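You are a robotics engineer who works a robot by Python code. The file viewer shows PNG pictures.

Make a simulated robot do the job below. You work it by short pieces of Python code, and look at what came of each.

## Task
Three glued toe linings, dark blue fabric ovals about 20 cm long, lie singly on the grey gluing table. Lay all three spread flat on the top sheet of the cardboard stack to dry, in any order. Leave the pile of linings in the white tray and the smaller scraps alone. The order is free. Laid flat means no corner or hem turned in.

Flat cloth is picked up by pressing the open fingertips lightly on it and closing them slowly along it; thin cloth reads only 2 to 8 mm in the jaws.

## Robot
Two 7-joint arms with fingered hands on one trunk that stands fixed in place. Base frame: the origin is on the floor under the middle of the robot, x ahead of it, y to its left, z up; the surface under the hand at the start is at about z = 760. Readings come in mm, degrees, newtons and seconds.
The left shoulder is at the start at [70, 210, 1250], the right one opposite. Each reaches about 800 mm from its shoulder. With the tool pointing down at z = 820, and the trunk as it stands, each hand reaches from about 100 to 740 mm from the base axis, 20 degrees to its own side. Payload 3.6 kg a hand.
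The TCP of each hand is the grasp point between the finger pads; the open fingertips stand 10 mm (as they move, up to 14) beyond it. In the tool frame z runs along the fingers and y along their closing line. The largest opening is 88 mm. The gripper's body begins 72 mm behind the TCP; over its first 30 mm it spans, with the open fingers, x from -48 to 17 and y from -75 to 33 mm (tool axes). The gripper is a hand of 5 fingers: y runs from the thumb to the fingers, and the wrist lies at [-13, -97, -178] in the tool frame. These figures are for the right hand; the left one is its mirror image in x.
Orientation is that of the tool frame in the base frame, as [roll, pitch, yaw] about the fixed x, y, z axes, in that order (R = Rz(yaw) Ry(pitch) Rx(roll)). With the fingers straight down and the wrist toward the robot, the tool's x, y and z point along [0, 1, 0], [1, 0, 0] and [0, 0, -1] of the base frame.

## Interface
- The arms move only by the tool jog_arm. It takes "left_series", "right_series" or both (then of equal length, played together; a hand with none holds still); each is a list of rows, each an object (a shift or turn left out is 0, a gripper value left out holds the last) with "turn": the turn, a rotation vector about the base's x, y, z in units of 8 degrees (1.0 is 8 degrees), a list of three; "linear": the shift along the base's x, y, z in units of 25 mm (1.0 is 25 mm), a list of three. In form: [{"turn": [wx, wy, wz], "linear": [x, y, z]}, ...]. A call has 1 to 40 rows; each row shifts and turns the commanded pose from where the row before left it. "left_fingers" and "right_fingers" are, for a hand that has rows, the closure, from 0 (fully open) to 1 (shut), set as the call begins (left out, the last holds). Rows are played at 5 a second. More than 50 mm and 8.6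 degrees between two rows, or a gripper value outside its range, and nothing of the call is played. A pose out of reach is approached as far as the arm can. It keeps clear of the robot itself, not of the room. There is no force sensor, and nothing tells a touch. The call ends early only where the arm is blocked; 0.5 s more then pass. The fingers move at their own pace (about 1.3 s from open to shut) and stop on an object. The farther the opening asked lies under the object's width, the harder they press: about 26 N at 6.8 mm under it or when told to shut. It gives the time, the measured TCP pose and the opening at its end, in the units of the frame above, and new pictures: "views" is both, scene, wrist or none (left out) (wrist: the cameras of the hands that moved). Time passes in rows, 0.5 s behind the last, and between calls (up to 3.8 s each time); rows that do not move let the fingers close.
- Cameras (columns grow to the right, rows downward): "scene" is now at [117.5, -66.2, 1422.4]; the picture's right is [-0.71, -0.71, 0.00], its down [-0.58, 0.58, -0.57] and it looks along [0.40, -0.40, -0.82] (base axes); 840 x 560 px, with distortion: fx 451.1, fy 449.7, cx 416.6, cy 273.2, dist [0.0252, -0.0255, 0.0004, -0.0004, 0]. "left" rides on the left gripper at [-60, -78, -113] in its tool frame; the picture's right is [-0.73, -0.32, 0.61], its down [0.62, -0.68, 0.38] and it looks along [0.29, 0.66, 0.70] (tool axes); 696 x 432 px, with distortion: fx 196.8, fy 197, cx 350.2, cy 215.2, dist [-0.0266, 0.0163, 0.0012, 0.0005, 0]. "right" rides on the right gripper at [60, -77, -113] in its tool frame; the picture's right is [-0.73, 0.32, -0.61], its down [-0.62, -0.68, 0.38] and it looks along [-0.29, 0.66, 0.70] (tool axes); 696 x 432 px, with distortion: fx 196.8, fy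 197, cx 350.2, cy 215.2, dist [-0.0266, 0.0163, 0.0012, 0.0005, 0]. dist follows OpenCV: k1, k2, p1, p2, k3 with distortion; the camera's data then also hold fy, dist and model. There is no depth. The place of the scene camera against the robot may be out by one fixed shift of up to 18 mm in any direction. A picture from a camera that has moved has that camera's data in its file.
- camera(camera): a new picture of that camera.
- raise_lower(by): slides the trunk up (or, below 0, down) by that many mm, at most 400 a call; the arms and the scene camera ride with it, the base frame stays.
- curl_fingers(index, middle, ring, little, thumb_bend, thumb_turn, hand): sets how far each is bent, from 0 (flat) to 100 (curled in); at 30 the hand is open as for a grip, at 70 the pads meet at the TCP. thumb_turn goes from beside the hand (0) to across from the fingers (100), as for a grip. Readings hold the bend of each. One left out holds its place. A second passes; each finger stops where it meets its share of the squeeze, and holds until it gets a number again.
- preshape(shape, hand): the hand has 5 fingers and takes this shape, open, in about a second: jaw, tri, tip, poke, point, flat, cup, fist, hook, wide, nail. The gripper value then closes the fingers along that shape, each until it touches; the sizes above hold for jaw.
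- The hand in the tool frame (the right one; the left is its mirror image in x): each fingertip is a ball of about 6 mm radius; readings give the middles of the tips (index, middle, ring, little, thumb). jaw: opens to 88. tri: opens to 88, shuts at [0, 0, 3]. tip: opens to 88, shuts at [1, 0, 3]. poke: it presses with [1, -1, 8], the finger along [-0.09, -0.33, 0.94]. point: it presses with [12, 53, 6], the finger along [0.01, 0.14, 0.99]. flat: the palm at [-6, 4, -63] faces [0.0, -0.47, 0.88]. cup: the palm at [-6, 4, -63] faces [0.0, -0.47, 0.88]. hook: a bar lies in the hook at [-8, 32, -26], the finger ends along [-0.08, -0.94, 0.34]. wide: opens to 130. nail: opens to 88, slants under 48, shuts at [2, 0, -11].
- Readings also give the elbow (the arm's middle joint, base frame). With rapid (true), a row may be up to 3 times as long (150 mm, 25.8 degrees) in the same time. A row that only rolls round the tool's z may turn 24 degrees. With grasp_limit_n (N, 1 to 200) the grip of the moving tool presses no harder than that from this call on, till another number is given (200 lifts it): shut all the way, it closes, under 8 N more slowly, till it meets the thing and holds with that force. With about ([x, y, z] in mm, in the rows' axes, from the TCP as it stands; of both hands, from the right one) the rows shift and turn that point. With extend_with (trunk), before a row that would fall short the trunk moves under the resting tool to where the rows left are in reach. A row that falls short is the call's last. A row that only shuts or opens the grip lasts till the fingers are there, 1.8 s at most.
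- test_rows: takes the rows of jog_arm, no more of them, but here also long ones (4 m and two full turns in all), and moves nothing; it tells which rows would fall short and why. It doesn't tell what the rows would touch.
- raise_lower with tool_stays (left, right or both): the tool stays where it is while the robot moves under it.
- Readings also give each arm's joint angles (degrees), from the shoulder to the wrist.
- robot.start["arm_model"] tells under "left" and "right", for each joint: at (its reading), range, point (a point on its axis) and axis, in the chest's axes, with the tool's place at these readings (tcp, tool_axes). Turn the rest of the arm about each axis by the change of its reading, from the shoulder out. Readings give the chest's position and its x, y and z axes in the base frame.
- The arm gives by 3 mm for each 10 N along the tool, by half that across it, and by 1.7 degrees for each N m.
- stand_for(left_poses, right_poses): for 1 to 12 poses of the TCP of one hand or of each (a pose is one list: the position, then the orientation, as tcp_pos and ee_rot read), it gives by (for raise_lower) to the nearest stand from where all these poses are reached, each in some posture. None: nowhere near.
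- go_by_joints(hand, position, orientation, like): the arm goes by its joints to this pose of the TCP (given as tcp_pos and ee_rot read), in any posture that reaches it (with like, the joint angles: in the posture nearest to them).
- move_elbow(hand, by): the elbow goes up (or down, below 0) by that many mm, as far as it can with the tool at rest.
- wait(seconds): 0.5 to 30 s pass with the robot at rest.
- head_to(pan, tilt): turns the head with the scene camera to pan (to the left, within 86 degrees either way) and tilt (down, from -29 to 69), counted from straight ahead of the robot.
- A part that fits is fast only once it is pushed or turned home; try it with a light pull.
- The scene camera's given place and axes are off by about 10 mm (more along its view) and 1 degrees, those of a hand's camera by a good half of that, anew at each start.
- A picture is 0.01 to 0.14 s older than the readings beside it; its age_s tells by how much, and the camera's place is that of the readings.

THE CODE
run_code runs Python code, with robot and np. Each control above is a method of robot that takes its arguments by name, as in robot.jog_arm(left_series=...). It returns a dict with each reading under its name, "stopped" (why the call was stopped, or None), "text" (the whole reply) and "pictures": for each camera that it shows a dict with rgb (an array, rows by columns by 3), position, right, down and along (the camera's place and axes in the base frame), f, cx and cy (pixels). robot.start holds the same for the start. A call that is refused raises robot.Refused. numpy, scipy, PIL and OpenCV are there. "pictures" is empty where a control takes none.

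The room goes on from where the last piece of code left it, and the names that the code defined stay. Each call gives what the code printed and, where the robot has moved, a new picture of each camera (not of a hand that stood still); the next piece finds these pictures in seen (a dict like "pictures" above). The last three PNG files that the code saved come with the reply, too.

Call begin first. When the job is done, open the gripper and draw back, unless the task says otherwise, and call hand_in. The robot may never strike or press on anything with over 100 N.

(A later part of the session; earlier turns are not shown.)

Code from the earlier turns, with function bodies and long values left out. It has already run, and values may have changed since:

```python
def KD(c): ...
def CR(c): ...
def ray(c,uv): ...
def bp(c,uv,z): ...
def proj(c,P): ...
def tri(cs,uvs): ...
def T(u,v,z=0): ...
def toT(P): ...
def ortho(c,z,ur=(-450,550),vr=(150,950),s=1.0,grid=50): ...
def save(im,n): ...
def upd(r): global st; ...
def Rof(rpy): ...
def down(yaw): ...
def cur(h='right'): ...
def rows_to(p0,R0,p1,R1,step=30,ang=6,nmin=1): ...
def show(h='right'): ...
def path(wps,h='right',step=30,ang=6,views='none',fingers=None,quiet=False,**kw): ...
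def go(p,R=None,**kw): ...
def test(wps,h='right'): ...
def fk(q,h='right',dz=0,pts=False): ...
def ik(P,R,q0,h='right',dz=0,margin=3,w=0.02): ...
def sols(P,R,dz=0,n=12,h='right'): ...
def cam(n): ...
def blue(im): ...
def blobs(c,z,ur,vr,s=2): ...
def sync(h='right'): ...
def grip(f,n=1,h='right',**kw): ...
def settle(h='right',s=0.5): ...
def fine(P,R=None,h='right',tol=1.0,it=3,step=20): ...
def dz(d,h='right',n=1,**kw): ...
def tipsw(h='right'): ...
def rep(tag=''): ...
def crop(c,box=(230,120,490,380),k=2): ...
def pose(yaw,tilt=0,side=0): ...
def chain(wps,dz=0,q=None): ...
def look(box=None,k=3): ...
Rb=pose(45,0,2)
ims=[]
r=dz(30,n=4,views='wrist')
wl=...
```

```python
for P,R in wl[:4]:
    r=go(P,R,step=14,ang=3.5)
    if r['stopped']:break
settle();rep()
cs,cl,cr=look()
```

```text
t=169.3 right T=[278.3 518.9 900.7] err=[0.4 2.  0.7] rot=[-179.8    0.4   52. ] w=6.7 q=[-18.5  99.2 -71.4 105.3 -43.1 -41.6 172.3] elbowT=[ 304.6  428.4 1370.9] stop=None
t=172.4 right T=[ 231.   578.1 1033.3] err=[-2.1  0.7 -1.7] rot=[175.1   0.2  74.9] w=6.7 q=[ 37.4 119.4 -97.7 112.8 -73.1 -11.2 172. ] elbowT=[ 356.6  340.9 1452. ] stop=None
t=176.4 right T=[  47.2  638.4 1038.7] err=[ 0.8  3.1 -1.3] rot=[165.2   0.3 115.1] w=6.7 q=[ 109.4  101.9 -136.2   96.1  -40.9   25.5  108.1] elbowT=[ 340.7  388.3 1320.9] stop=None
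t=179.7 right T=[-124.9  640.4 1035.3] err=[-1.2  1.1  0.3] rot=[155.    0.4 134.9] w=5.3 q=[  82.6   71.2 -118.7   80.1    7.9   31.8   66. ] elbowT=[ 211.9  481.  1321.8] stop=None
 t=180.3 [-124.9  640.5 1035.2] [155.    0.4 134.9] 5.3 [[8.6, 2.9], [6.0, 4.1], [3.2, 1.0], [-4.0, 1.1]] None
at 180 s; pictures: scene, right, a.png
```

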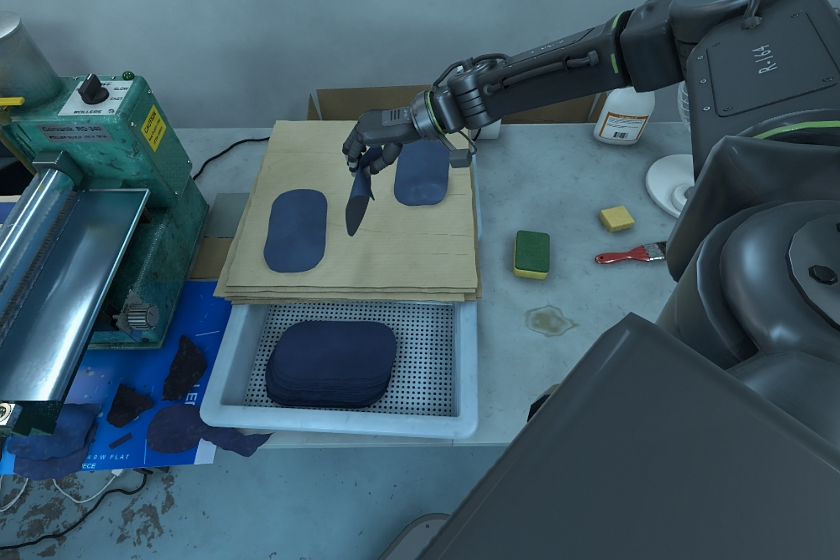

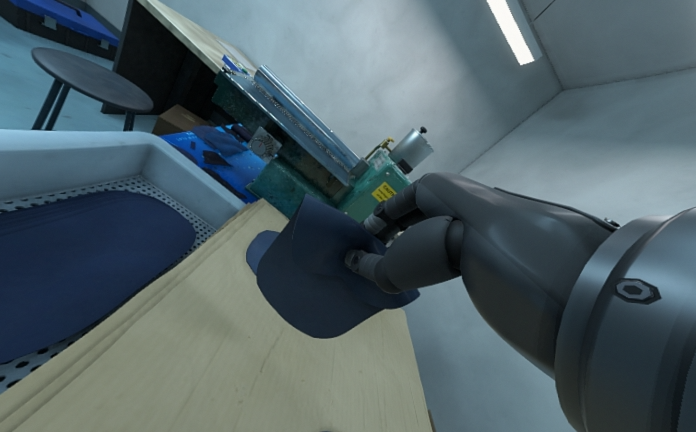

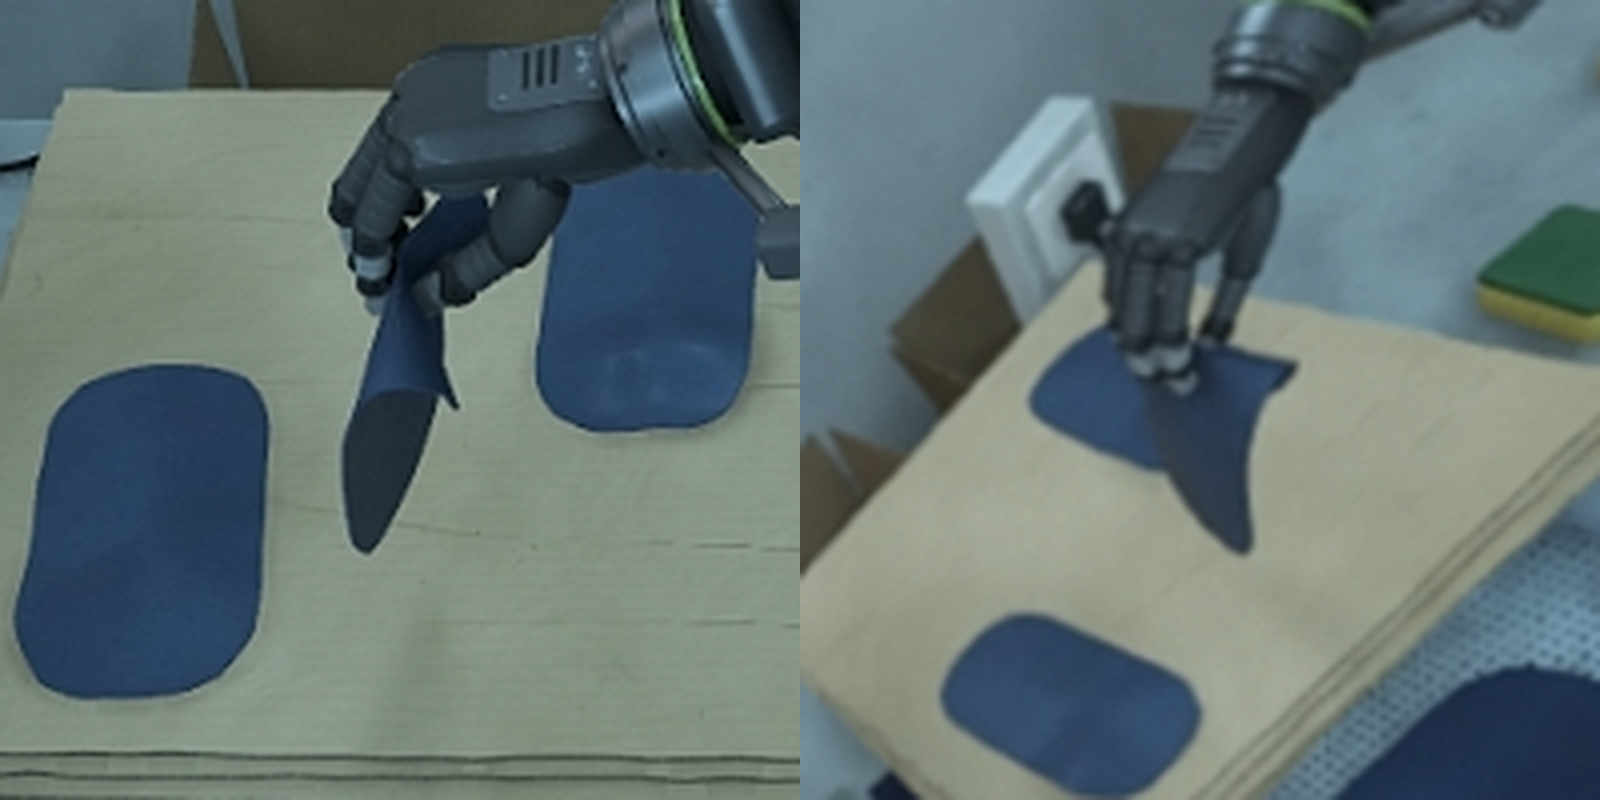

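```python
for P,R in wl[4:8]:
    r=go(P,R,step=8,ang=3)
    if r['stopped']:break
cs,cl,cr=look()
save(np.hstack([ortho(c,858,(-230,100),(520,800),2.3) for c in (cr,cs)]),'c.png')
```

```text
t=181.7 right T=[-125.9  640.6  993.7] err=[-0.4  1.7 -1.3] rot=[155.    0.3 135. ] w=5.3 q=[  73.4   67.1 -114.2   74.    14.1   33.6   58.4] elbowT=[ 197.   487.3 1302.1] stop=None
t=183.1 right T=[-105.4  639.8  966.9] err=[-1.3  1.8 -1.1] rot=[156.6   0.2 135. ] w=5.3 q=[  68.9   66.3 -113.5   70.2   15.4   36.    55.7] elbowT=[ 194.8  483.3 1291.3] stop=None
t=184.7 right T=[-71.8 640.9 933.8] err=[-0.9  0.7 -1.2] rot=[162.8   0.  135.2] w=5.3 q=[  67.8   65.7 -116.6   67.2   12.2   35.7   57.6] elbowT=[ 194.5  486.1 1282.9] stop=None
t=187.3 right T=[ -9.1 639.6 900.5] err=[-0.9  2.5  0.5] rot=[178.   -1.6 135.2] w=5.3 q=[  70.4   65.1 -124.2   64.4   -3.7   33.6   72.3] elbowT=[ 190.7  485.  1292. ] stop=None
at 187 s; pictures: scene, right, a.png, c.png
```

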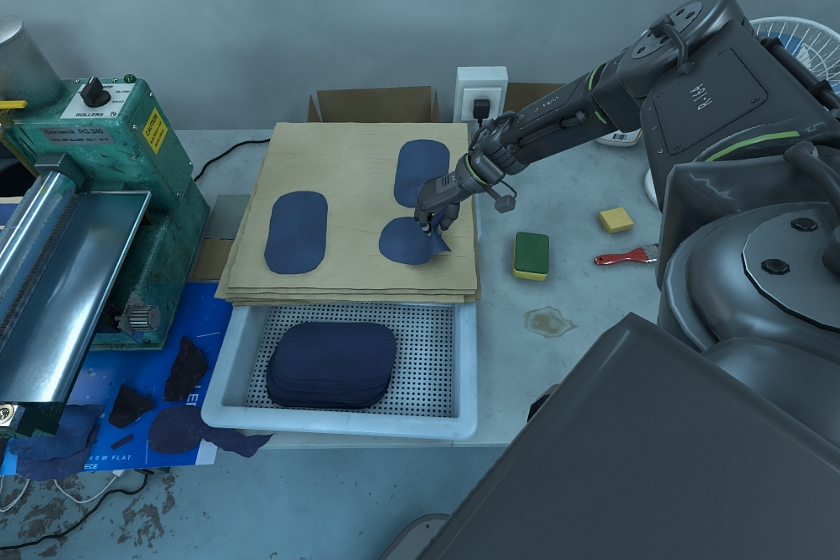

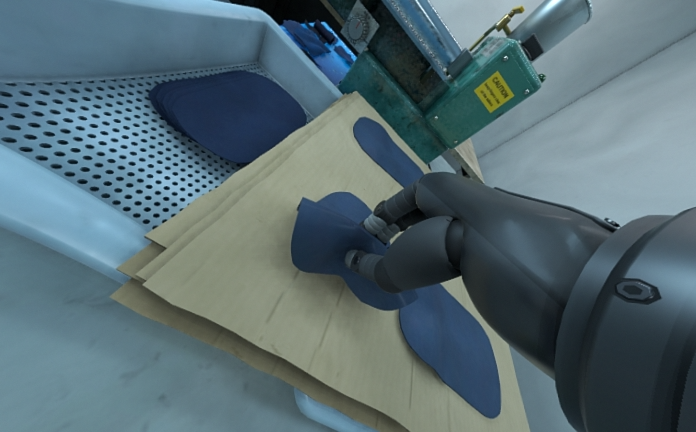

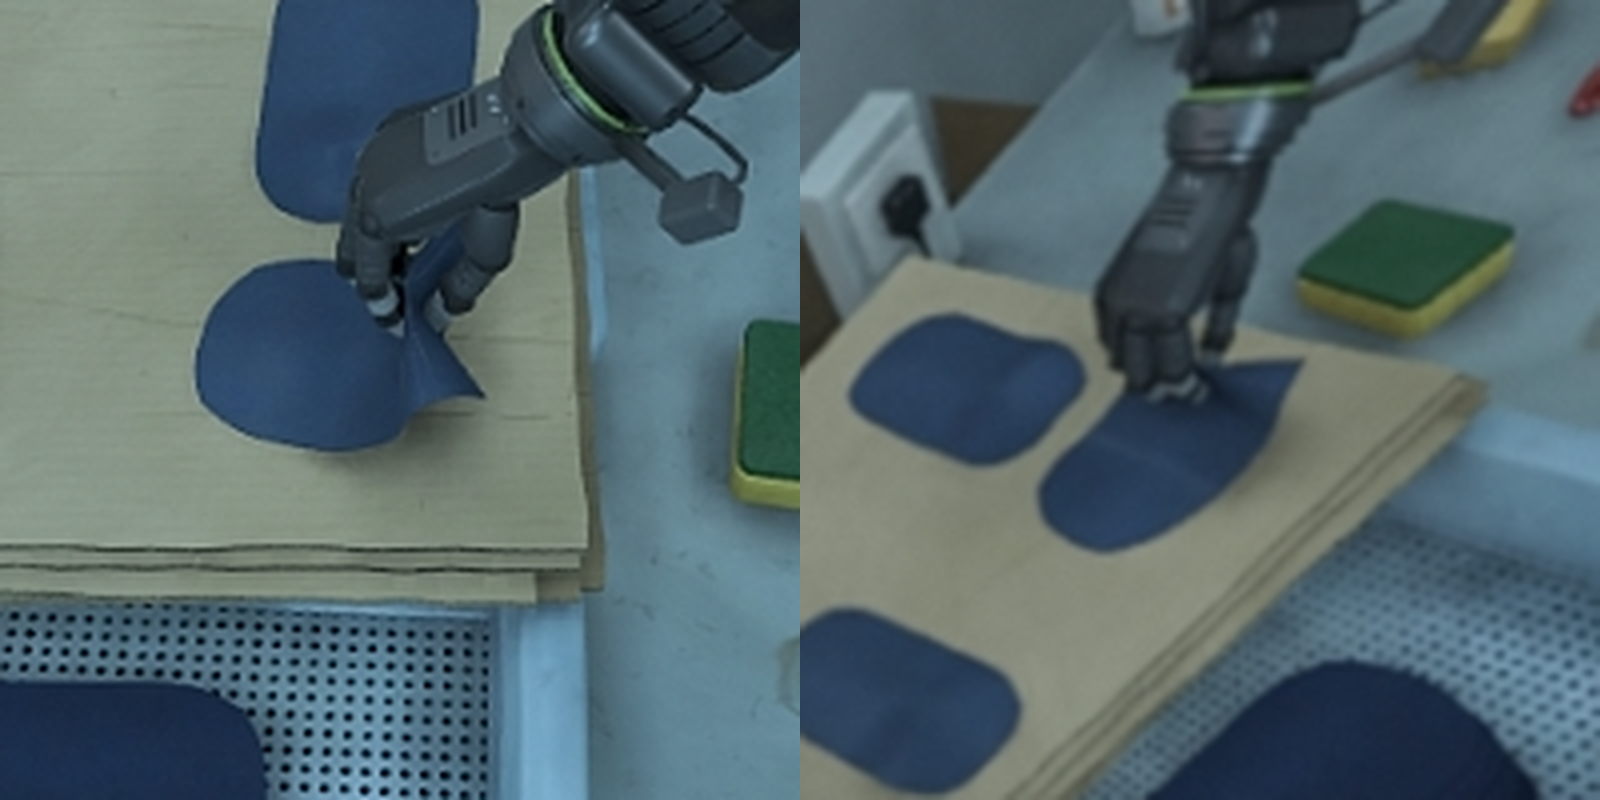

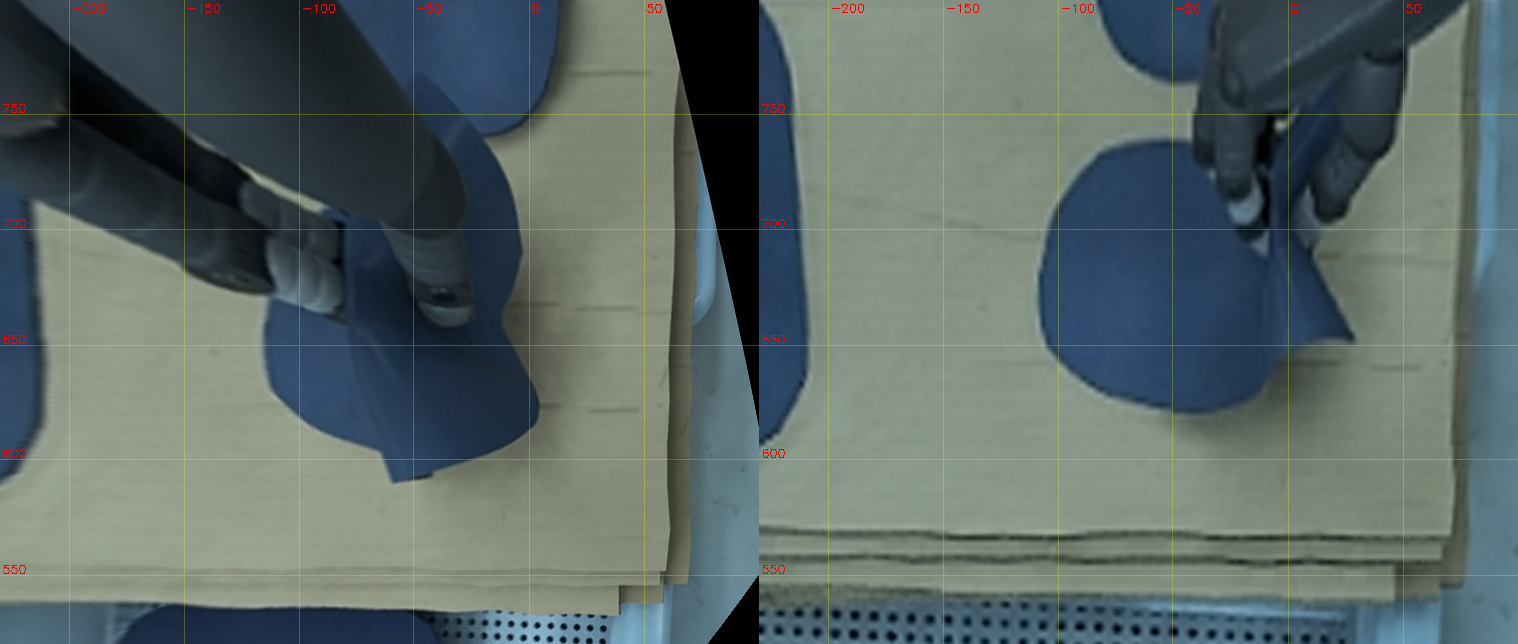

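```python
sync()
go(T(-19,637,876),pose(135,0,2),step=5);
go(T(-21,637,869),pose(135,0,2),step=3);rep()
dz(-2);rep()
ims=[]
for f in (0.75,0.55,0.35):
    r=grip(f,views='wrist');rep(f);ims.append(crop(r['pictures']['right']))
save(np.hstack(ims),'b.png')
cs,cl,cr=look()
```

```text
t=189.3 right T=[-19.  637.5 874.7] err=[ 0.3 -0.3 -1.3] rot=[179.8  -2.2 135.1] w=5.3 q=[  66.2   60.2 -123.2   58.9   -2.    33.6   72. ] elbowT=[ 171.   484.1 1274.6] stop=None
t=190.2 right T=[-21.4 638.4 867. ] err=[ 1.2 -0.7 -2. ] rot=[179.8  -2.2 135.1] w=5.3 q=[  64.8   59.  -122.4   57.1   -1.2   34.    71.3] elbowT=[ 165.7  484.8 1267.5] stop=None
 t=190.2 [-21.4 638.4 867. ] [179.8  -2.2 135.1] 5.3 [[7.8, 2.9], [6.0, 4.1], [2.3, -0.5], [-4.0, 1.1]] None
 t=190.7 [-20.9 637.1 867.4] [179.8  -2.2 135.1] 5.3 [[7.8, 2.9], [7.4, 2.3], [2.3, -0.5], [-4.0, 1.1]] None
0.75 t=192.1 [-20.9 637.2 867.1] [179.9  -2.1 135.3] 22.7 [[11.6, 1.9], [15.3, 2.6], [14.2, -0.2], [-7.9, -0.1]] None
0.55 t=193.7 [-20.9 637.2 867.5] [179.9  -2.1 135.3] 36.2 [[21.9, 3.0], [26.3, 3.0], [22.2, 1.3], [-23.0, 1.6]] None
0.35 t=195.3 [-21.  637.2 867.5] [179.9  -2.1 135.3] 45.6 [[29.7, 2.9], [31.8, 3.4], [29.3, 0.1], [-25.1, 2.9]] None
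at 196 s; pictures: scene, right, b.png, a.png
```

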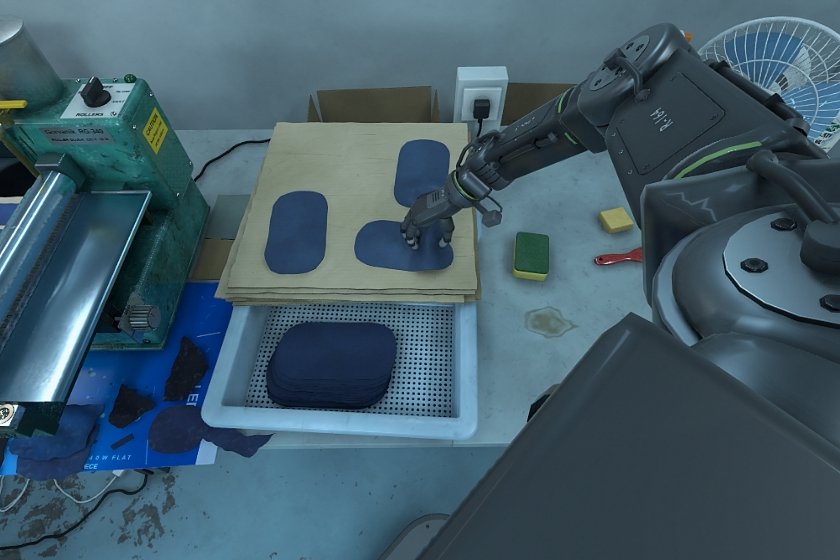

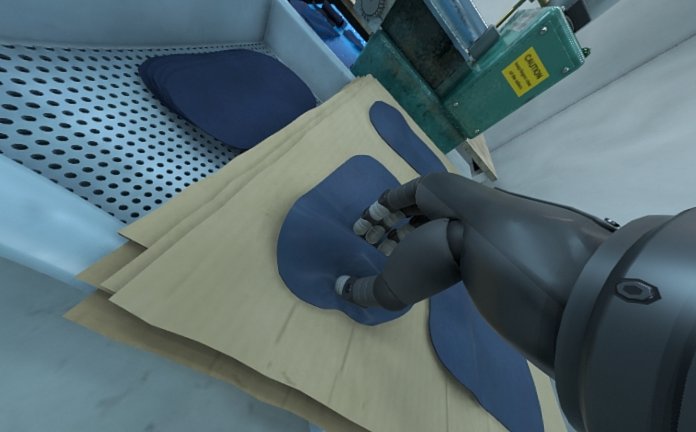

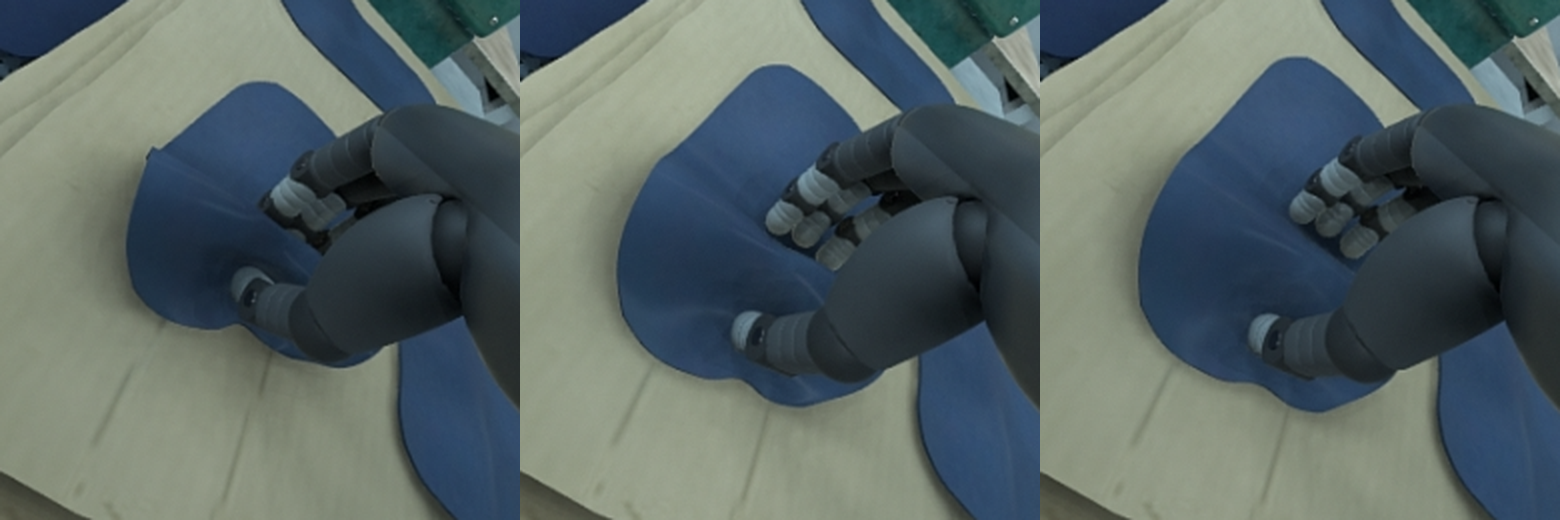

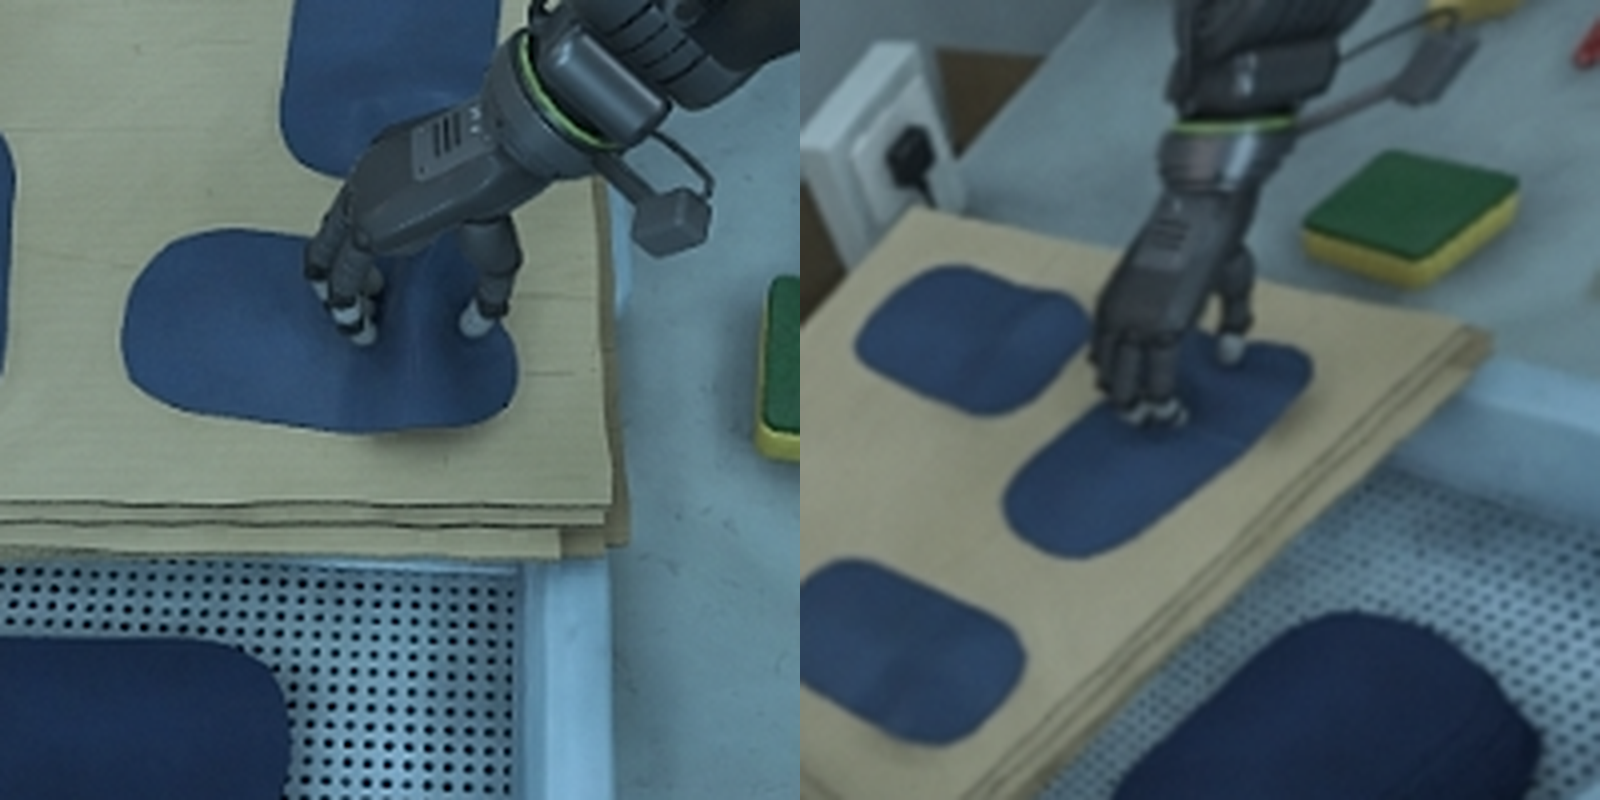

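```python
dz(1);rep()
ims=[]
r=grip(0.2,views='wrist');rep();ims.append(crop(r['pictures']['right']))
settle();rep()
r=dz(10,n=3,views='wrist');ims.append(crop(r['pictures']['right']))
r=dz(60,n=4,views='wrist');sync();rep();ims.append(crop(r['pictures']['right']))
save(np.hstack(ims),'b.png')
cs,cl,cr=look()
```

```text
t=196.7 [-21.3 637.3 867.7] [179.9  -2.1 135.3] 36.0 [[24.2, 2.9], [23.9, 2.7], [19.4, 0.0], [-23.5, 3.3]] None
 t=197.9 [-21.3 637.3 867.4] [179.9  -2.1 135.3] 69.8 [[41.0, 3.0], [43.0, 2.5], [41.5, -0.5], [-41.5, 2.0]] None
 t=198.5 [-21.2 637.4 867.8] [179.9  -2.1 135.3] 70.1 [[41.0, 3.0], [41.8, 3.9], [41.5, -0.5], [-41.6, 3.0]] None
 t=201.0 [-22.8 636.7 936.9] [179.8  -1.9 135.2] 69.5 [[41.0, 3.0], [41.5, 4.6], [41.5, -0.5], [-41.6, 3.0]] None
at 201 s; pictures: scene, right, b.png, a.png
```

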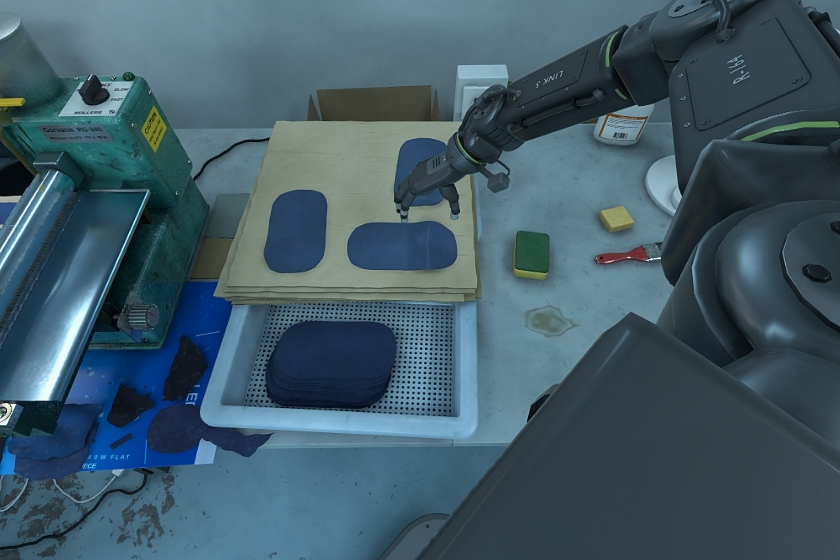

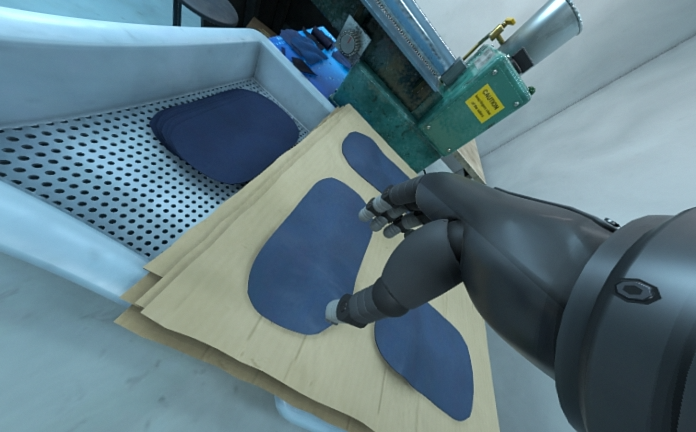

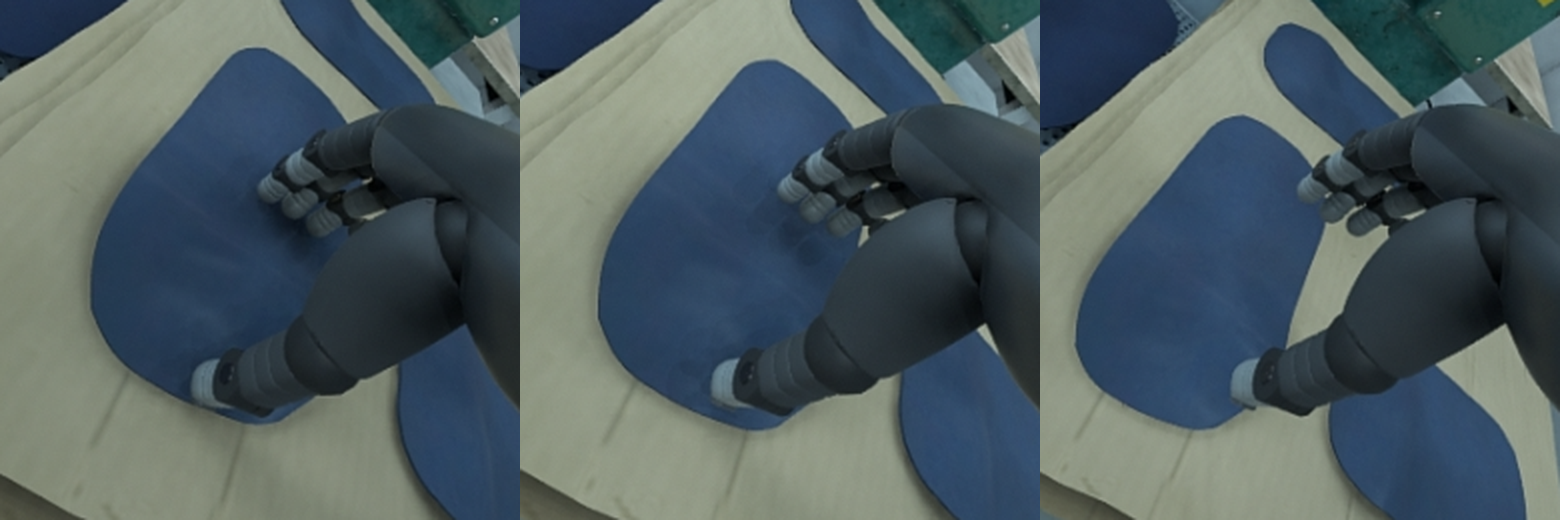

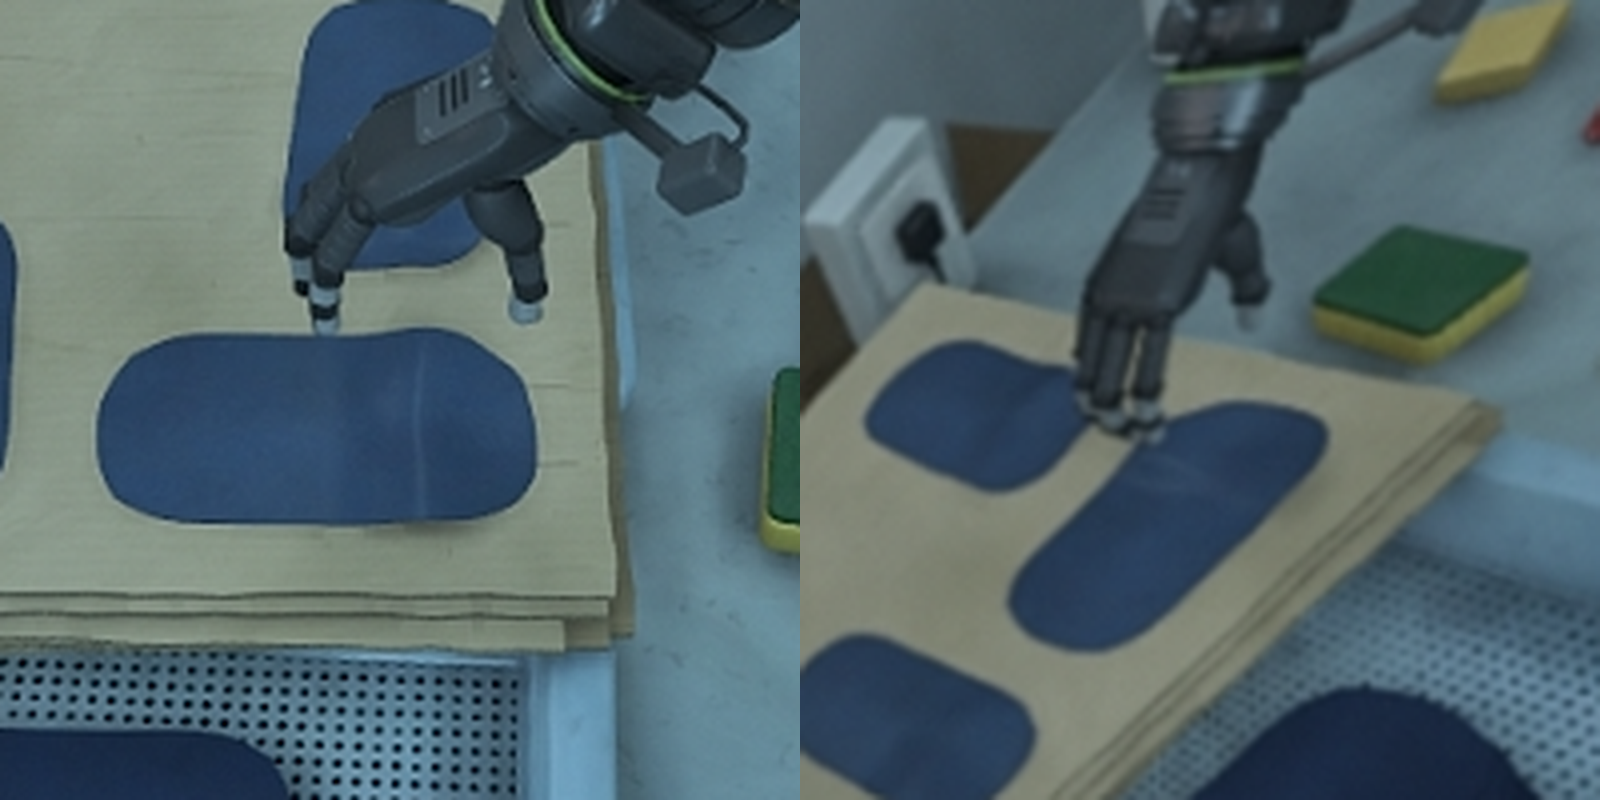

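```python
r=go(T(70,690,915),pose(135,30),step=15,ang=4,views='wrist');c3=r['pictures']['right']
r=go(T(60,800,915),pose(125,35),step=15,ang=4,views='wrist');c4=r['pictures']['right']
print(toT(c3['position']),toT(c4['position']))
save(np.hstack([crop(c3,(170,110,470,410),3),crop(c4,(170,110,470,410),3)]),'a.png')
save(np.hstack([ortho(c,858,(-220,100),(540,980),2,grid=50) for c in (c3,c4)]),'c.png')
```

```text
t=203.0 right T=[ 58.  681.7 915.9] err=[ 2.6 14.4  0.9] rot=[154.6  -0.4 134.9] w=70.0 q=[ 40.2  52.9 -95.   13.2  15.7  79.7  53.9] elbowT=[ 161.5  450.7 1194.9] stop=None
t=204.0 right T=[ 57.6 682.2 917.4] err=[-81.6  85.    2.4] rot=[154.6  -0.4 134.7] w=70.0 q=[ 40.2  53.2 -93.3  13.4  13.9  79.6  54.4] elbowT=[ 169.6  452.  1193.6] stop=None
[176.5 622.3 985.8] [176.9 623.4 986.3]
at 204 s; pictures: scene, right, a.png, c.png
```

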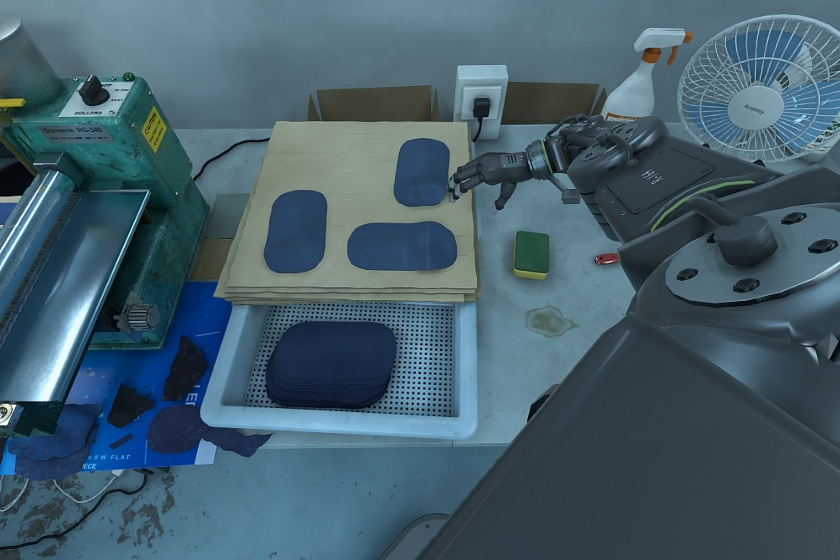

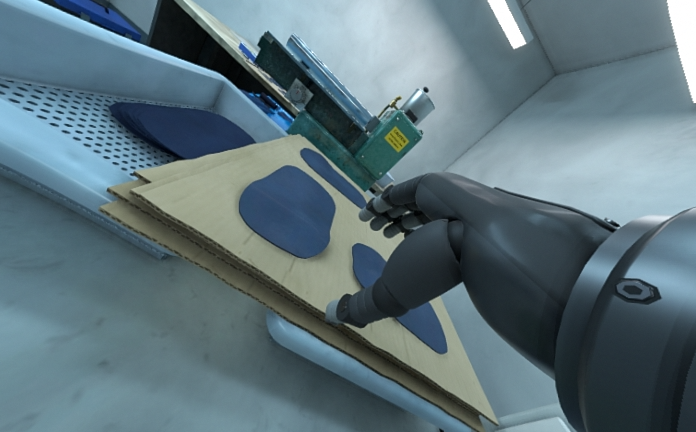

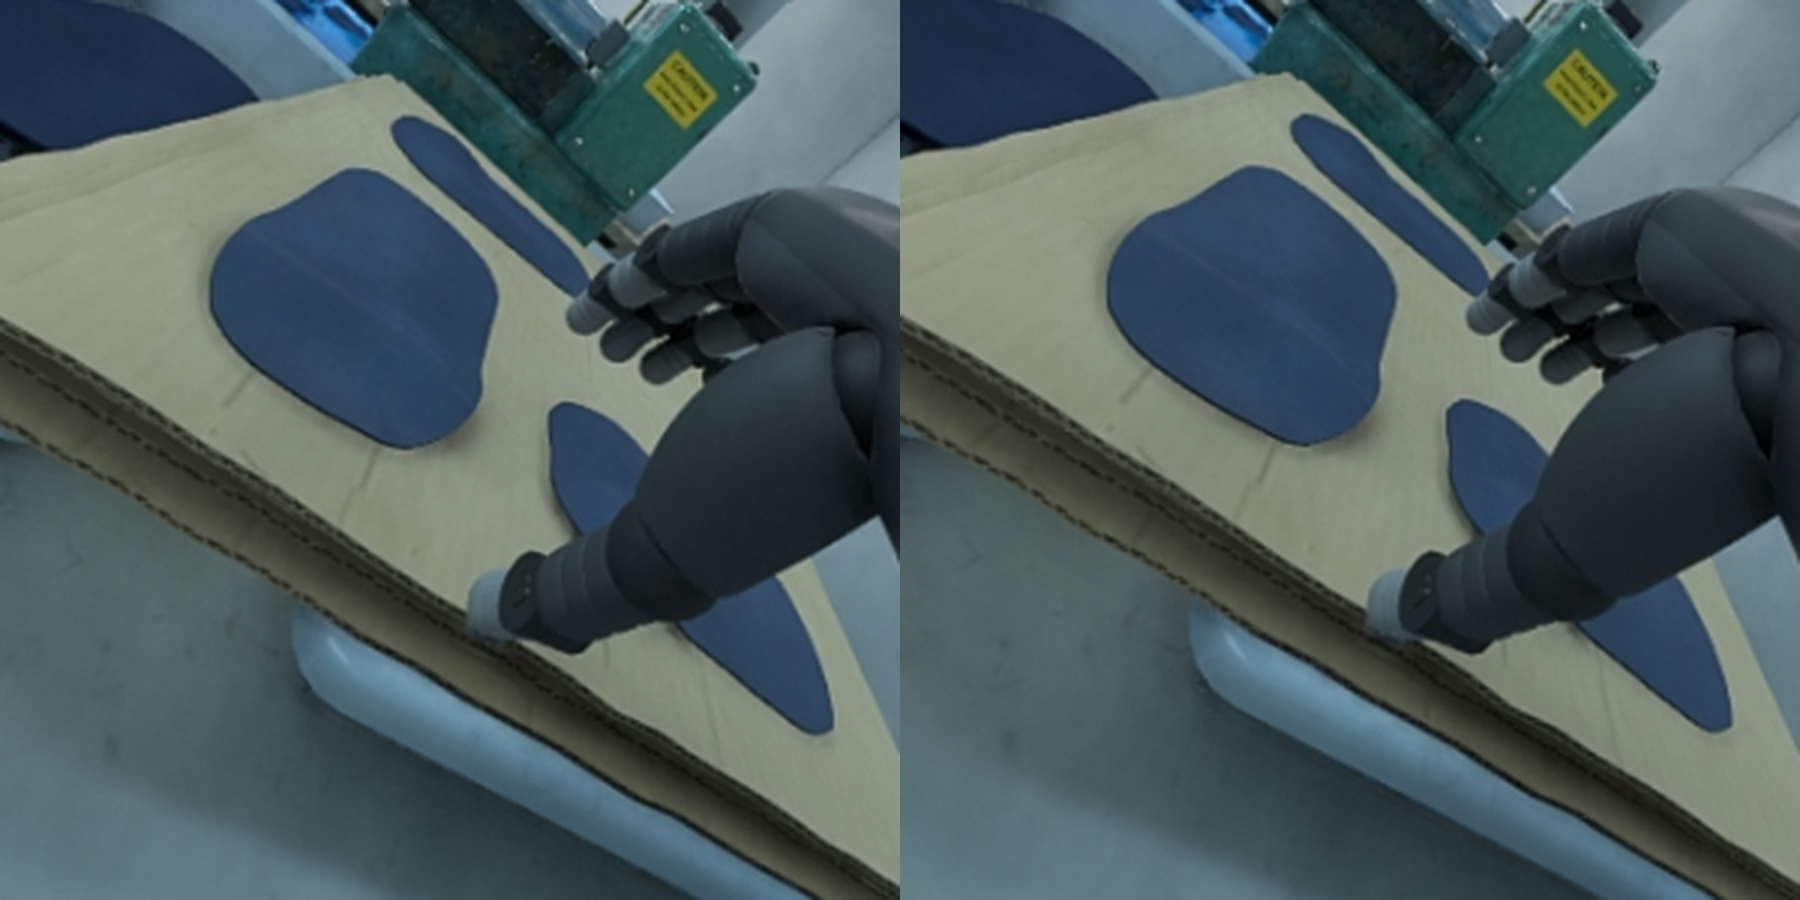

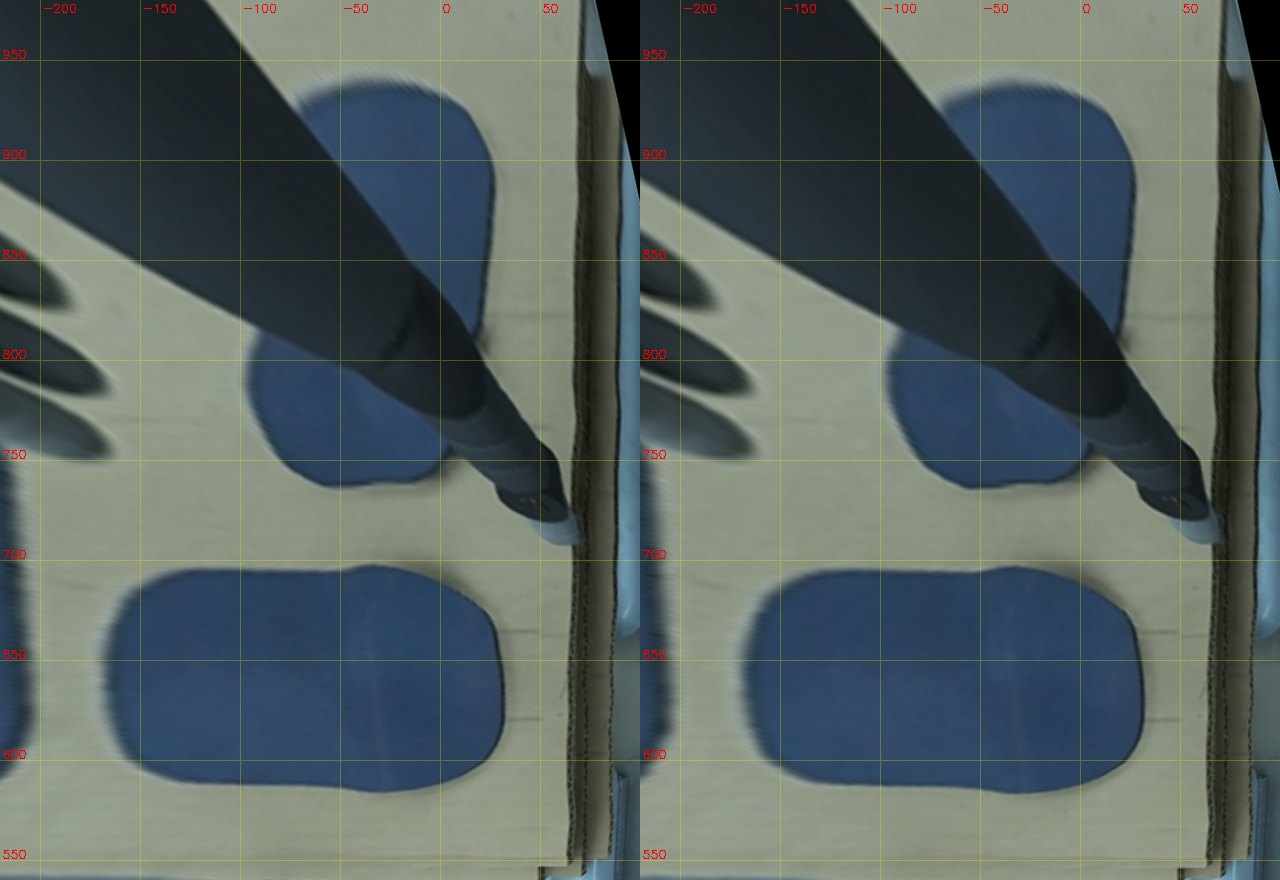

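```python
sync()
Rp=pose(135,0,3)
go(T(-14,662,915),Rp,step=15,ang=4,fingers=0.88)
print(robot.curl_fingers(index=66,middle=66,ring=66,little=62,thumb_bend=65,thumb_turn=100,hand='right')['right_fingertips'])
def pat(u,v,R,zc=865.0,hold=1.0,up=885):
    sync();go(T(u,v,up),R,step=12,ang=4,quiet=True);settle();sync()
    p=cur()[0]
    if np.linalg.norm(p-T(u,v,up))>8: print('off target',toT(p));return
    go(T(u,v,zc+4),R,step=5,quiet=True);dz(-4,n=2);upd(robot.wait(seconds=hold));rep('pat')
    dz(up-zc,n=3);sync()
for v in (664,630,596): pat(-14,v,Rp)
sync();r=go(T(50,675,917),pose(135,24),step=15,ang=4,views='wrist');c5=r['pictures']['right']
save(np.hstack([crop(c3,(170,110,470,410),3),crop(c5,(170,110,470,410),3)]),'a.png')
```

```text
t=205.9 right T=[-14.6 663.1 916.3] err=[ 1.2 -0.4  1.3] rot=[-179.6   -3.   134.9] w=9.6 q=[  67.5   64.4 -113.6   58.9  -19.8   39.6   86.1] elbowT=[ 184.6  484.4 1286.1] stop=None
[[4.5, 10.8, 3.3], [-9.3, 10.6, 2.8], [-22.9, 10.6, 0.4], [-36.0, 16.6, -9.5], [-0.2, -11.9, 2.7]]
pat t=211.7 [-15.9 665.9 865.9] [179.6  -2.7 135.4] 8.3 [[10.8, 3.3], [10.6, 2.8], [10.6, 0.4], [-11.9, 2.7]] None
pat t=217.6 [-13.2 630.  866.1] [-179.9   -2.8  135.5] 8.1 [[10.8, 3.3], [10.6, 2.8], [10.6, 0.4], [-11.9, 2.7]] None
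pat t=223.2 [-15.3 595.5 865.3] [-179.8   -3.   134.8] 8.1 [[8.8, 3.4], [10.6, 2.8], [10.6, 0.4], [-11.9, 2.7]] None
t=226.3 right T=[ 50.  673.8 916.3] err=[-0.8  0.9 -0.7] rot=[155.9  -0.1 135. ] w=7.8 q=[ 40.7  62.  -92.5  33.1  12.5  68.3  51.8] elbowT=[ 203.1  456.4 1226.8] stop=None
at 226 s; pictures: scene, right, a.png
```

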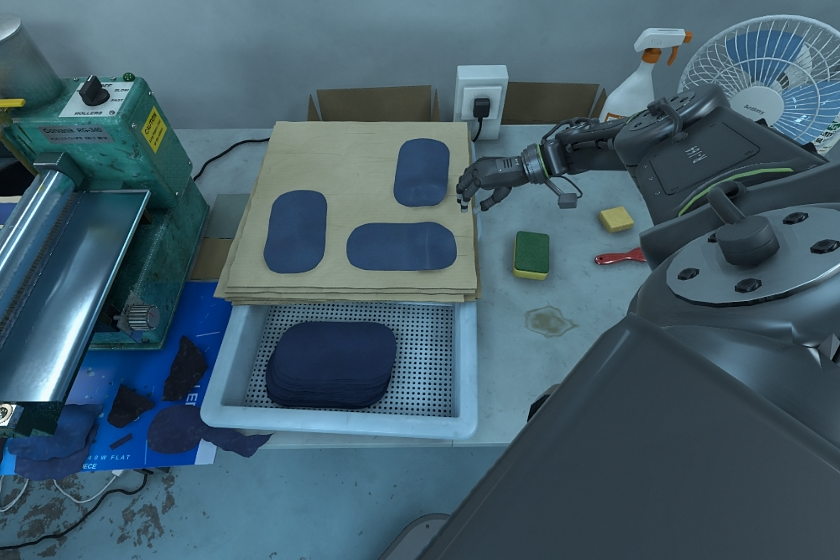

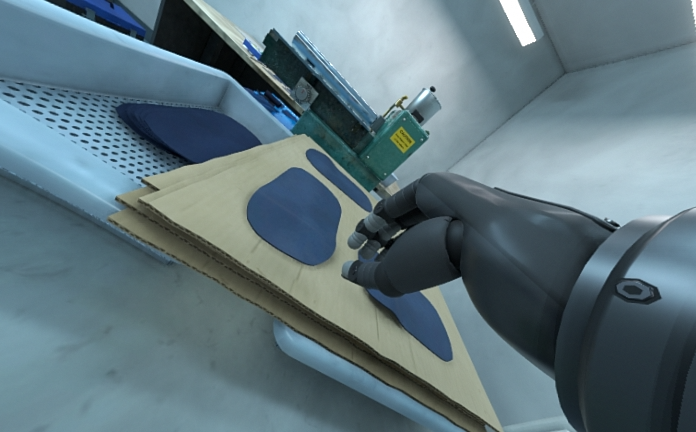

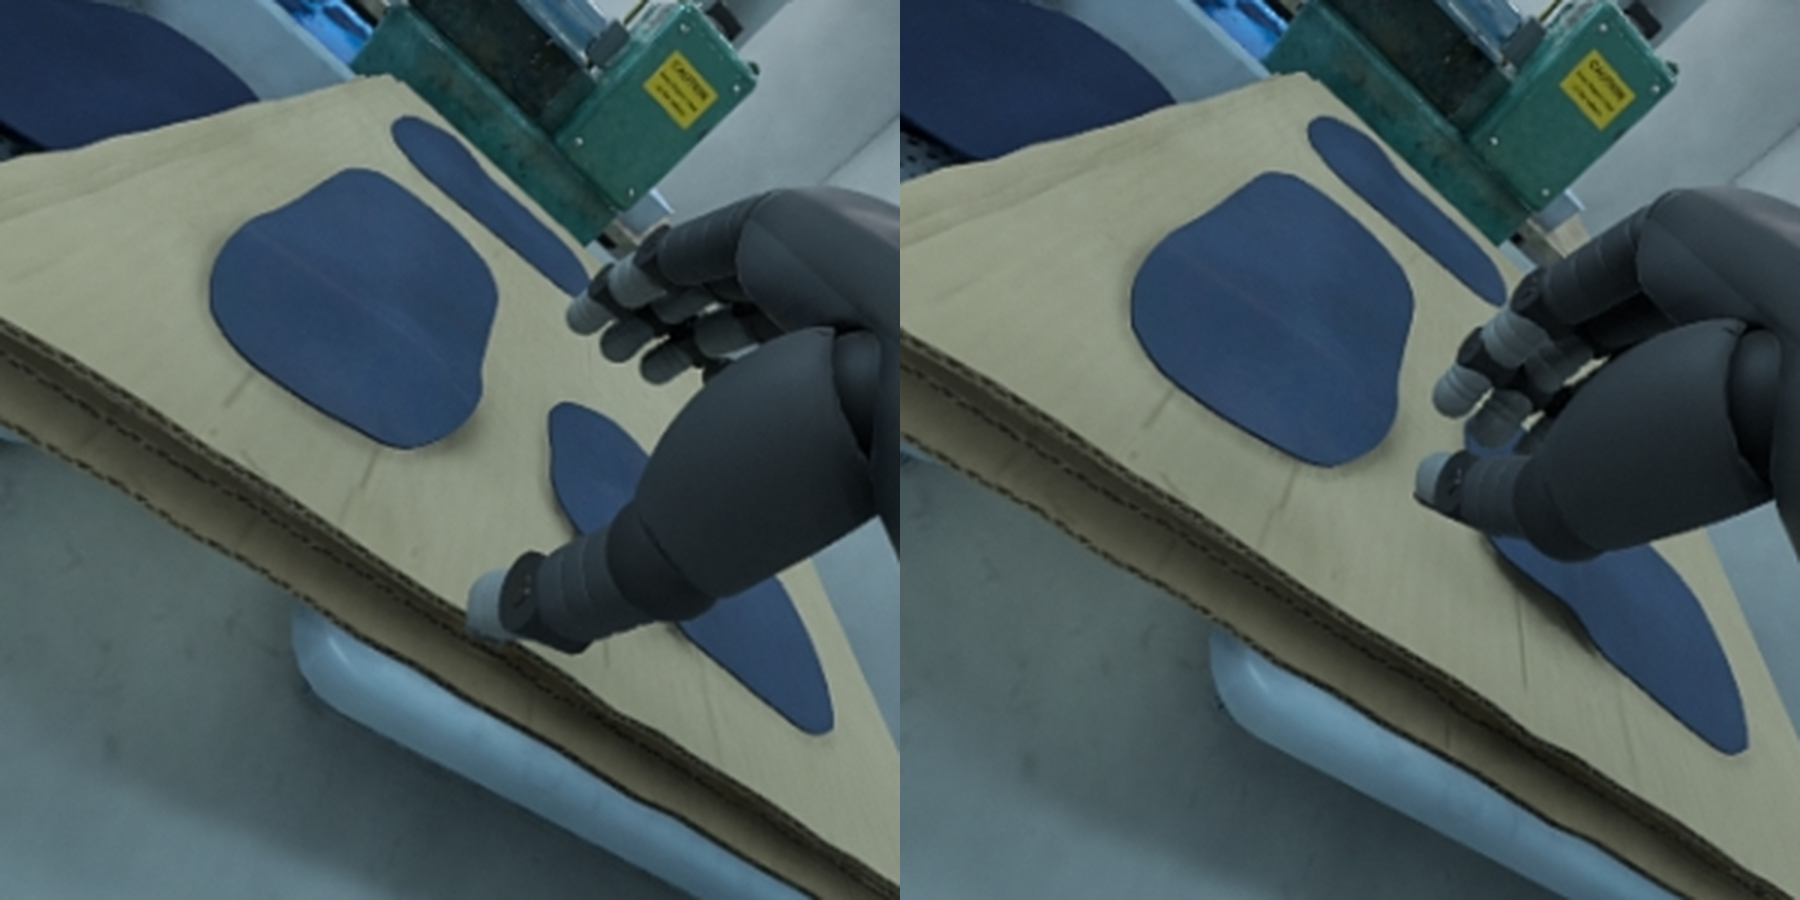

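```python
sync();go(T(-10,680,960),pose(110,5),step=15,ang=4)
r=upd(robot.raise_lower(by=-130,tool_stays='right'));sync();sync('left');show();show('left')
Rq=pose(45,0,3)
w=[(T(0,777,930),Rq),(T(0,777,865),Rq),(T(-70,777,865),Rq),(T(-234,624,900),Rq),(T(-302,624,865),Rq)]
test(w)
```

```text
t=228.6 right T=[ -8.9 679.4 960.9] err=[-1.2 -0.3  0.9] rot=[175.    0.3 110. ] w=7.8 q=[  78.4   76.5 -120.5   80.1  -27.7   13.6  110.2] elbowT=[ 242.5  471.2 1322.2] stop=None
t=231.1 right T=[-10.1 679.9 960.8] err=[0. 0. 0.] rot=[174.7   0.3 110.1] w=7.8 q=[ 126.4   88.5 -144.3   93.8  -71.7   32.1  152.4] elbowT=[ 290.6  439.  1223.3] stop=None
t=231.1 left T=[-471.5  326.7 1222.9] err=[0. 0. 0.] rot=[-180.     0.2   34.9] w=87.9 q=[107.9  38.9 -84.7  85.2 107.1 -70.6  -6.2] elbowT=[-490.9  -49.1 1306.8] stop=None
right hand would fall short: row 1, 2, 3, 4, 5 (row 1: joint 6, 7 at its end (1 is at the shoulder); short by 46.0 mm and 30.0 degrees; another posture of the arm reaches the last pose; with extend_with the robot looks for a place from which the rows are in reach)
right fingertips at the last pose, as now bent (base frame): [[665.0, -232.0, 863.0], [655.0, -241.0, 862.0], [645.0, -252.0, 864.0], [640.0, -266.0, 873.0], [645.0, -219.0, 862.0]]
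at 231 s; pictures: scene, right, left
```

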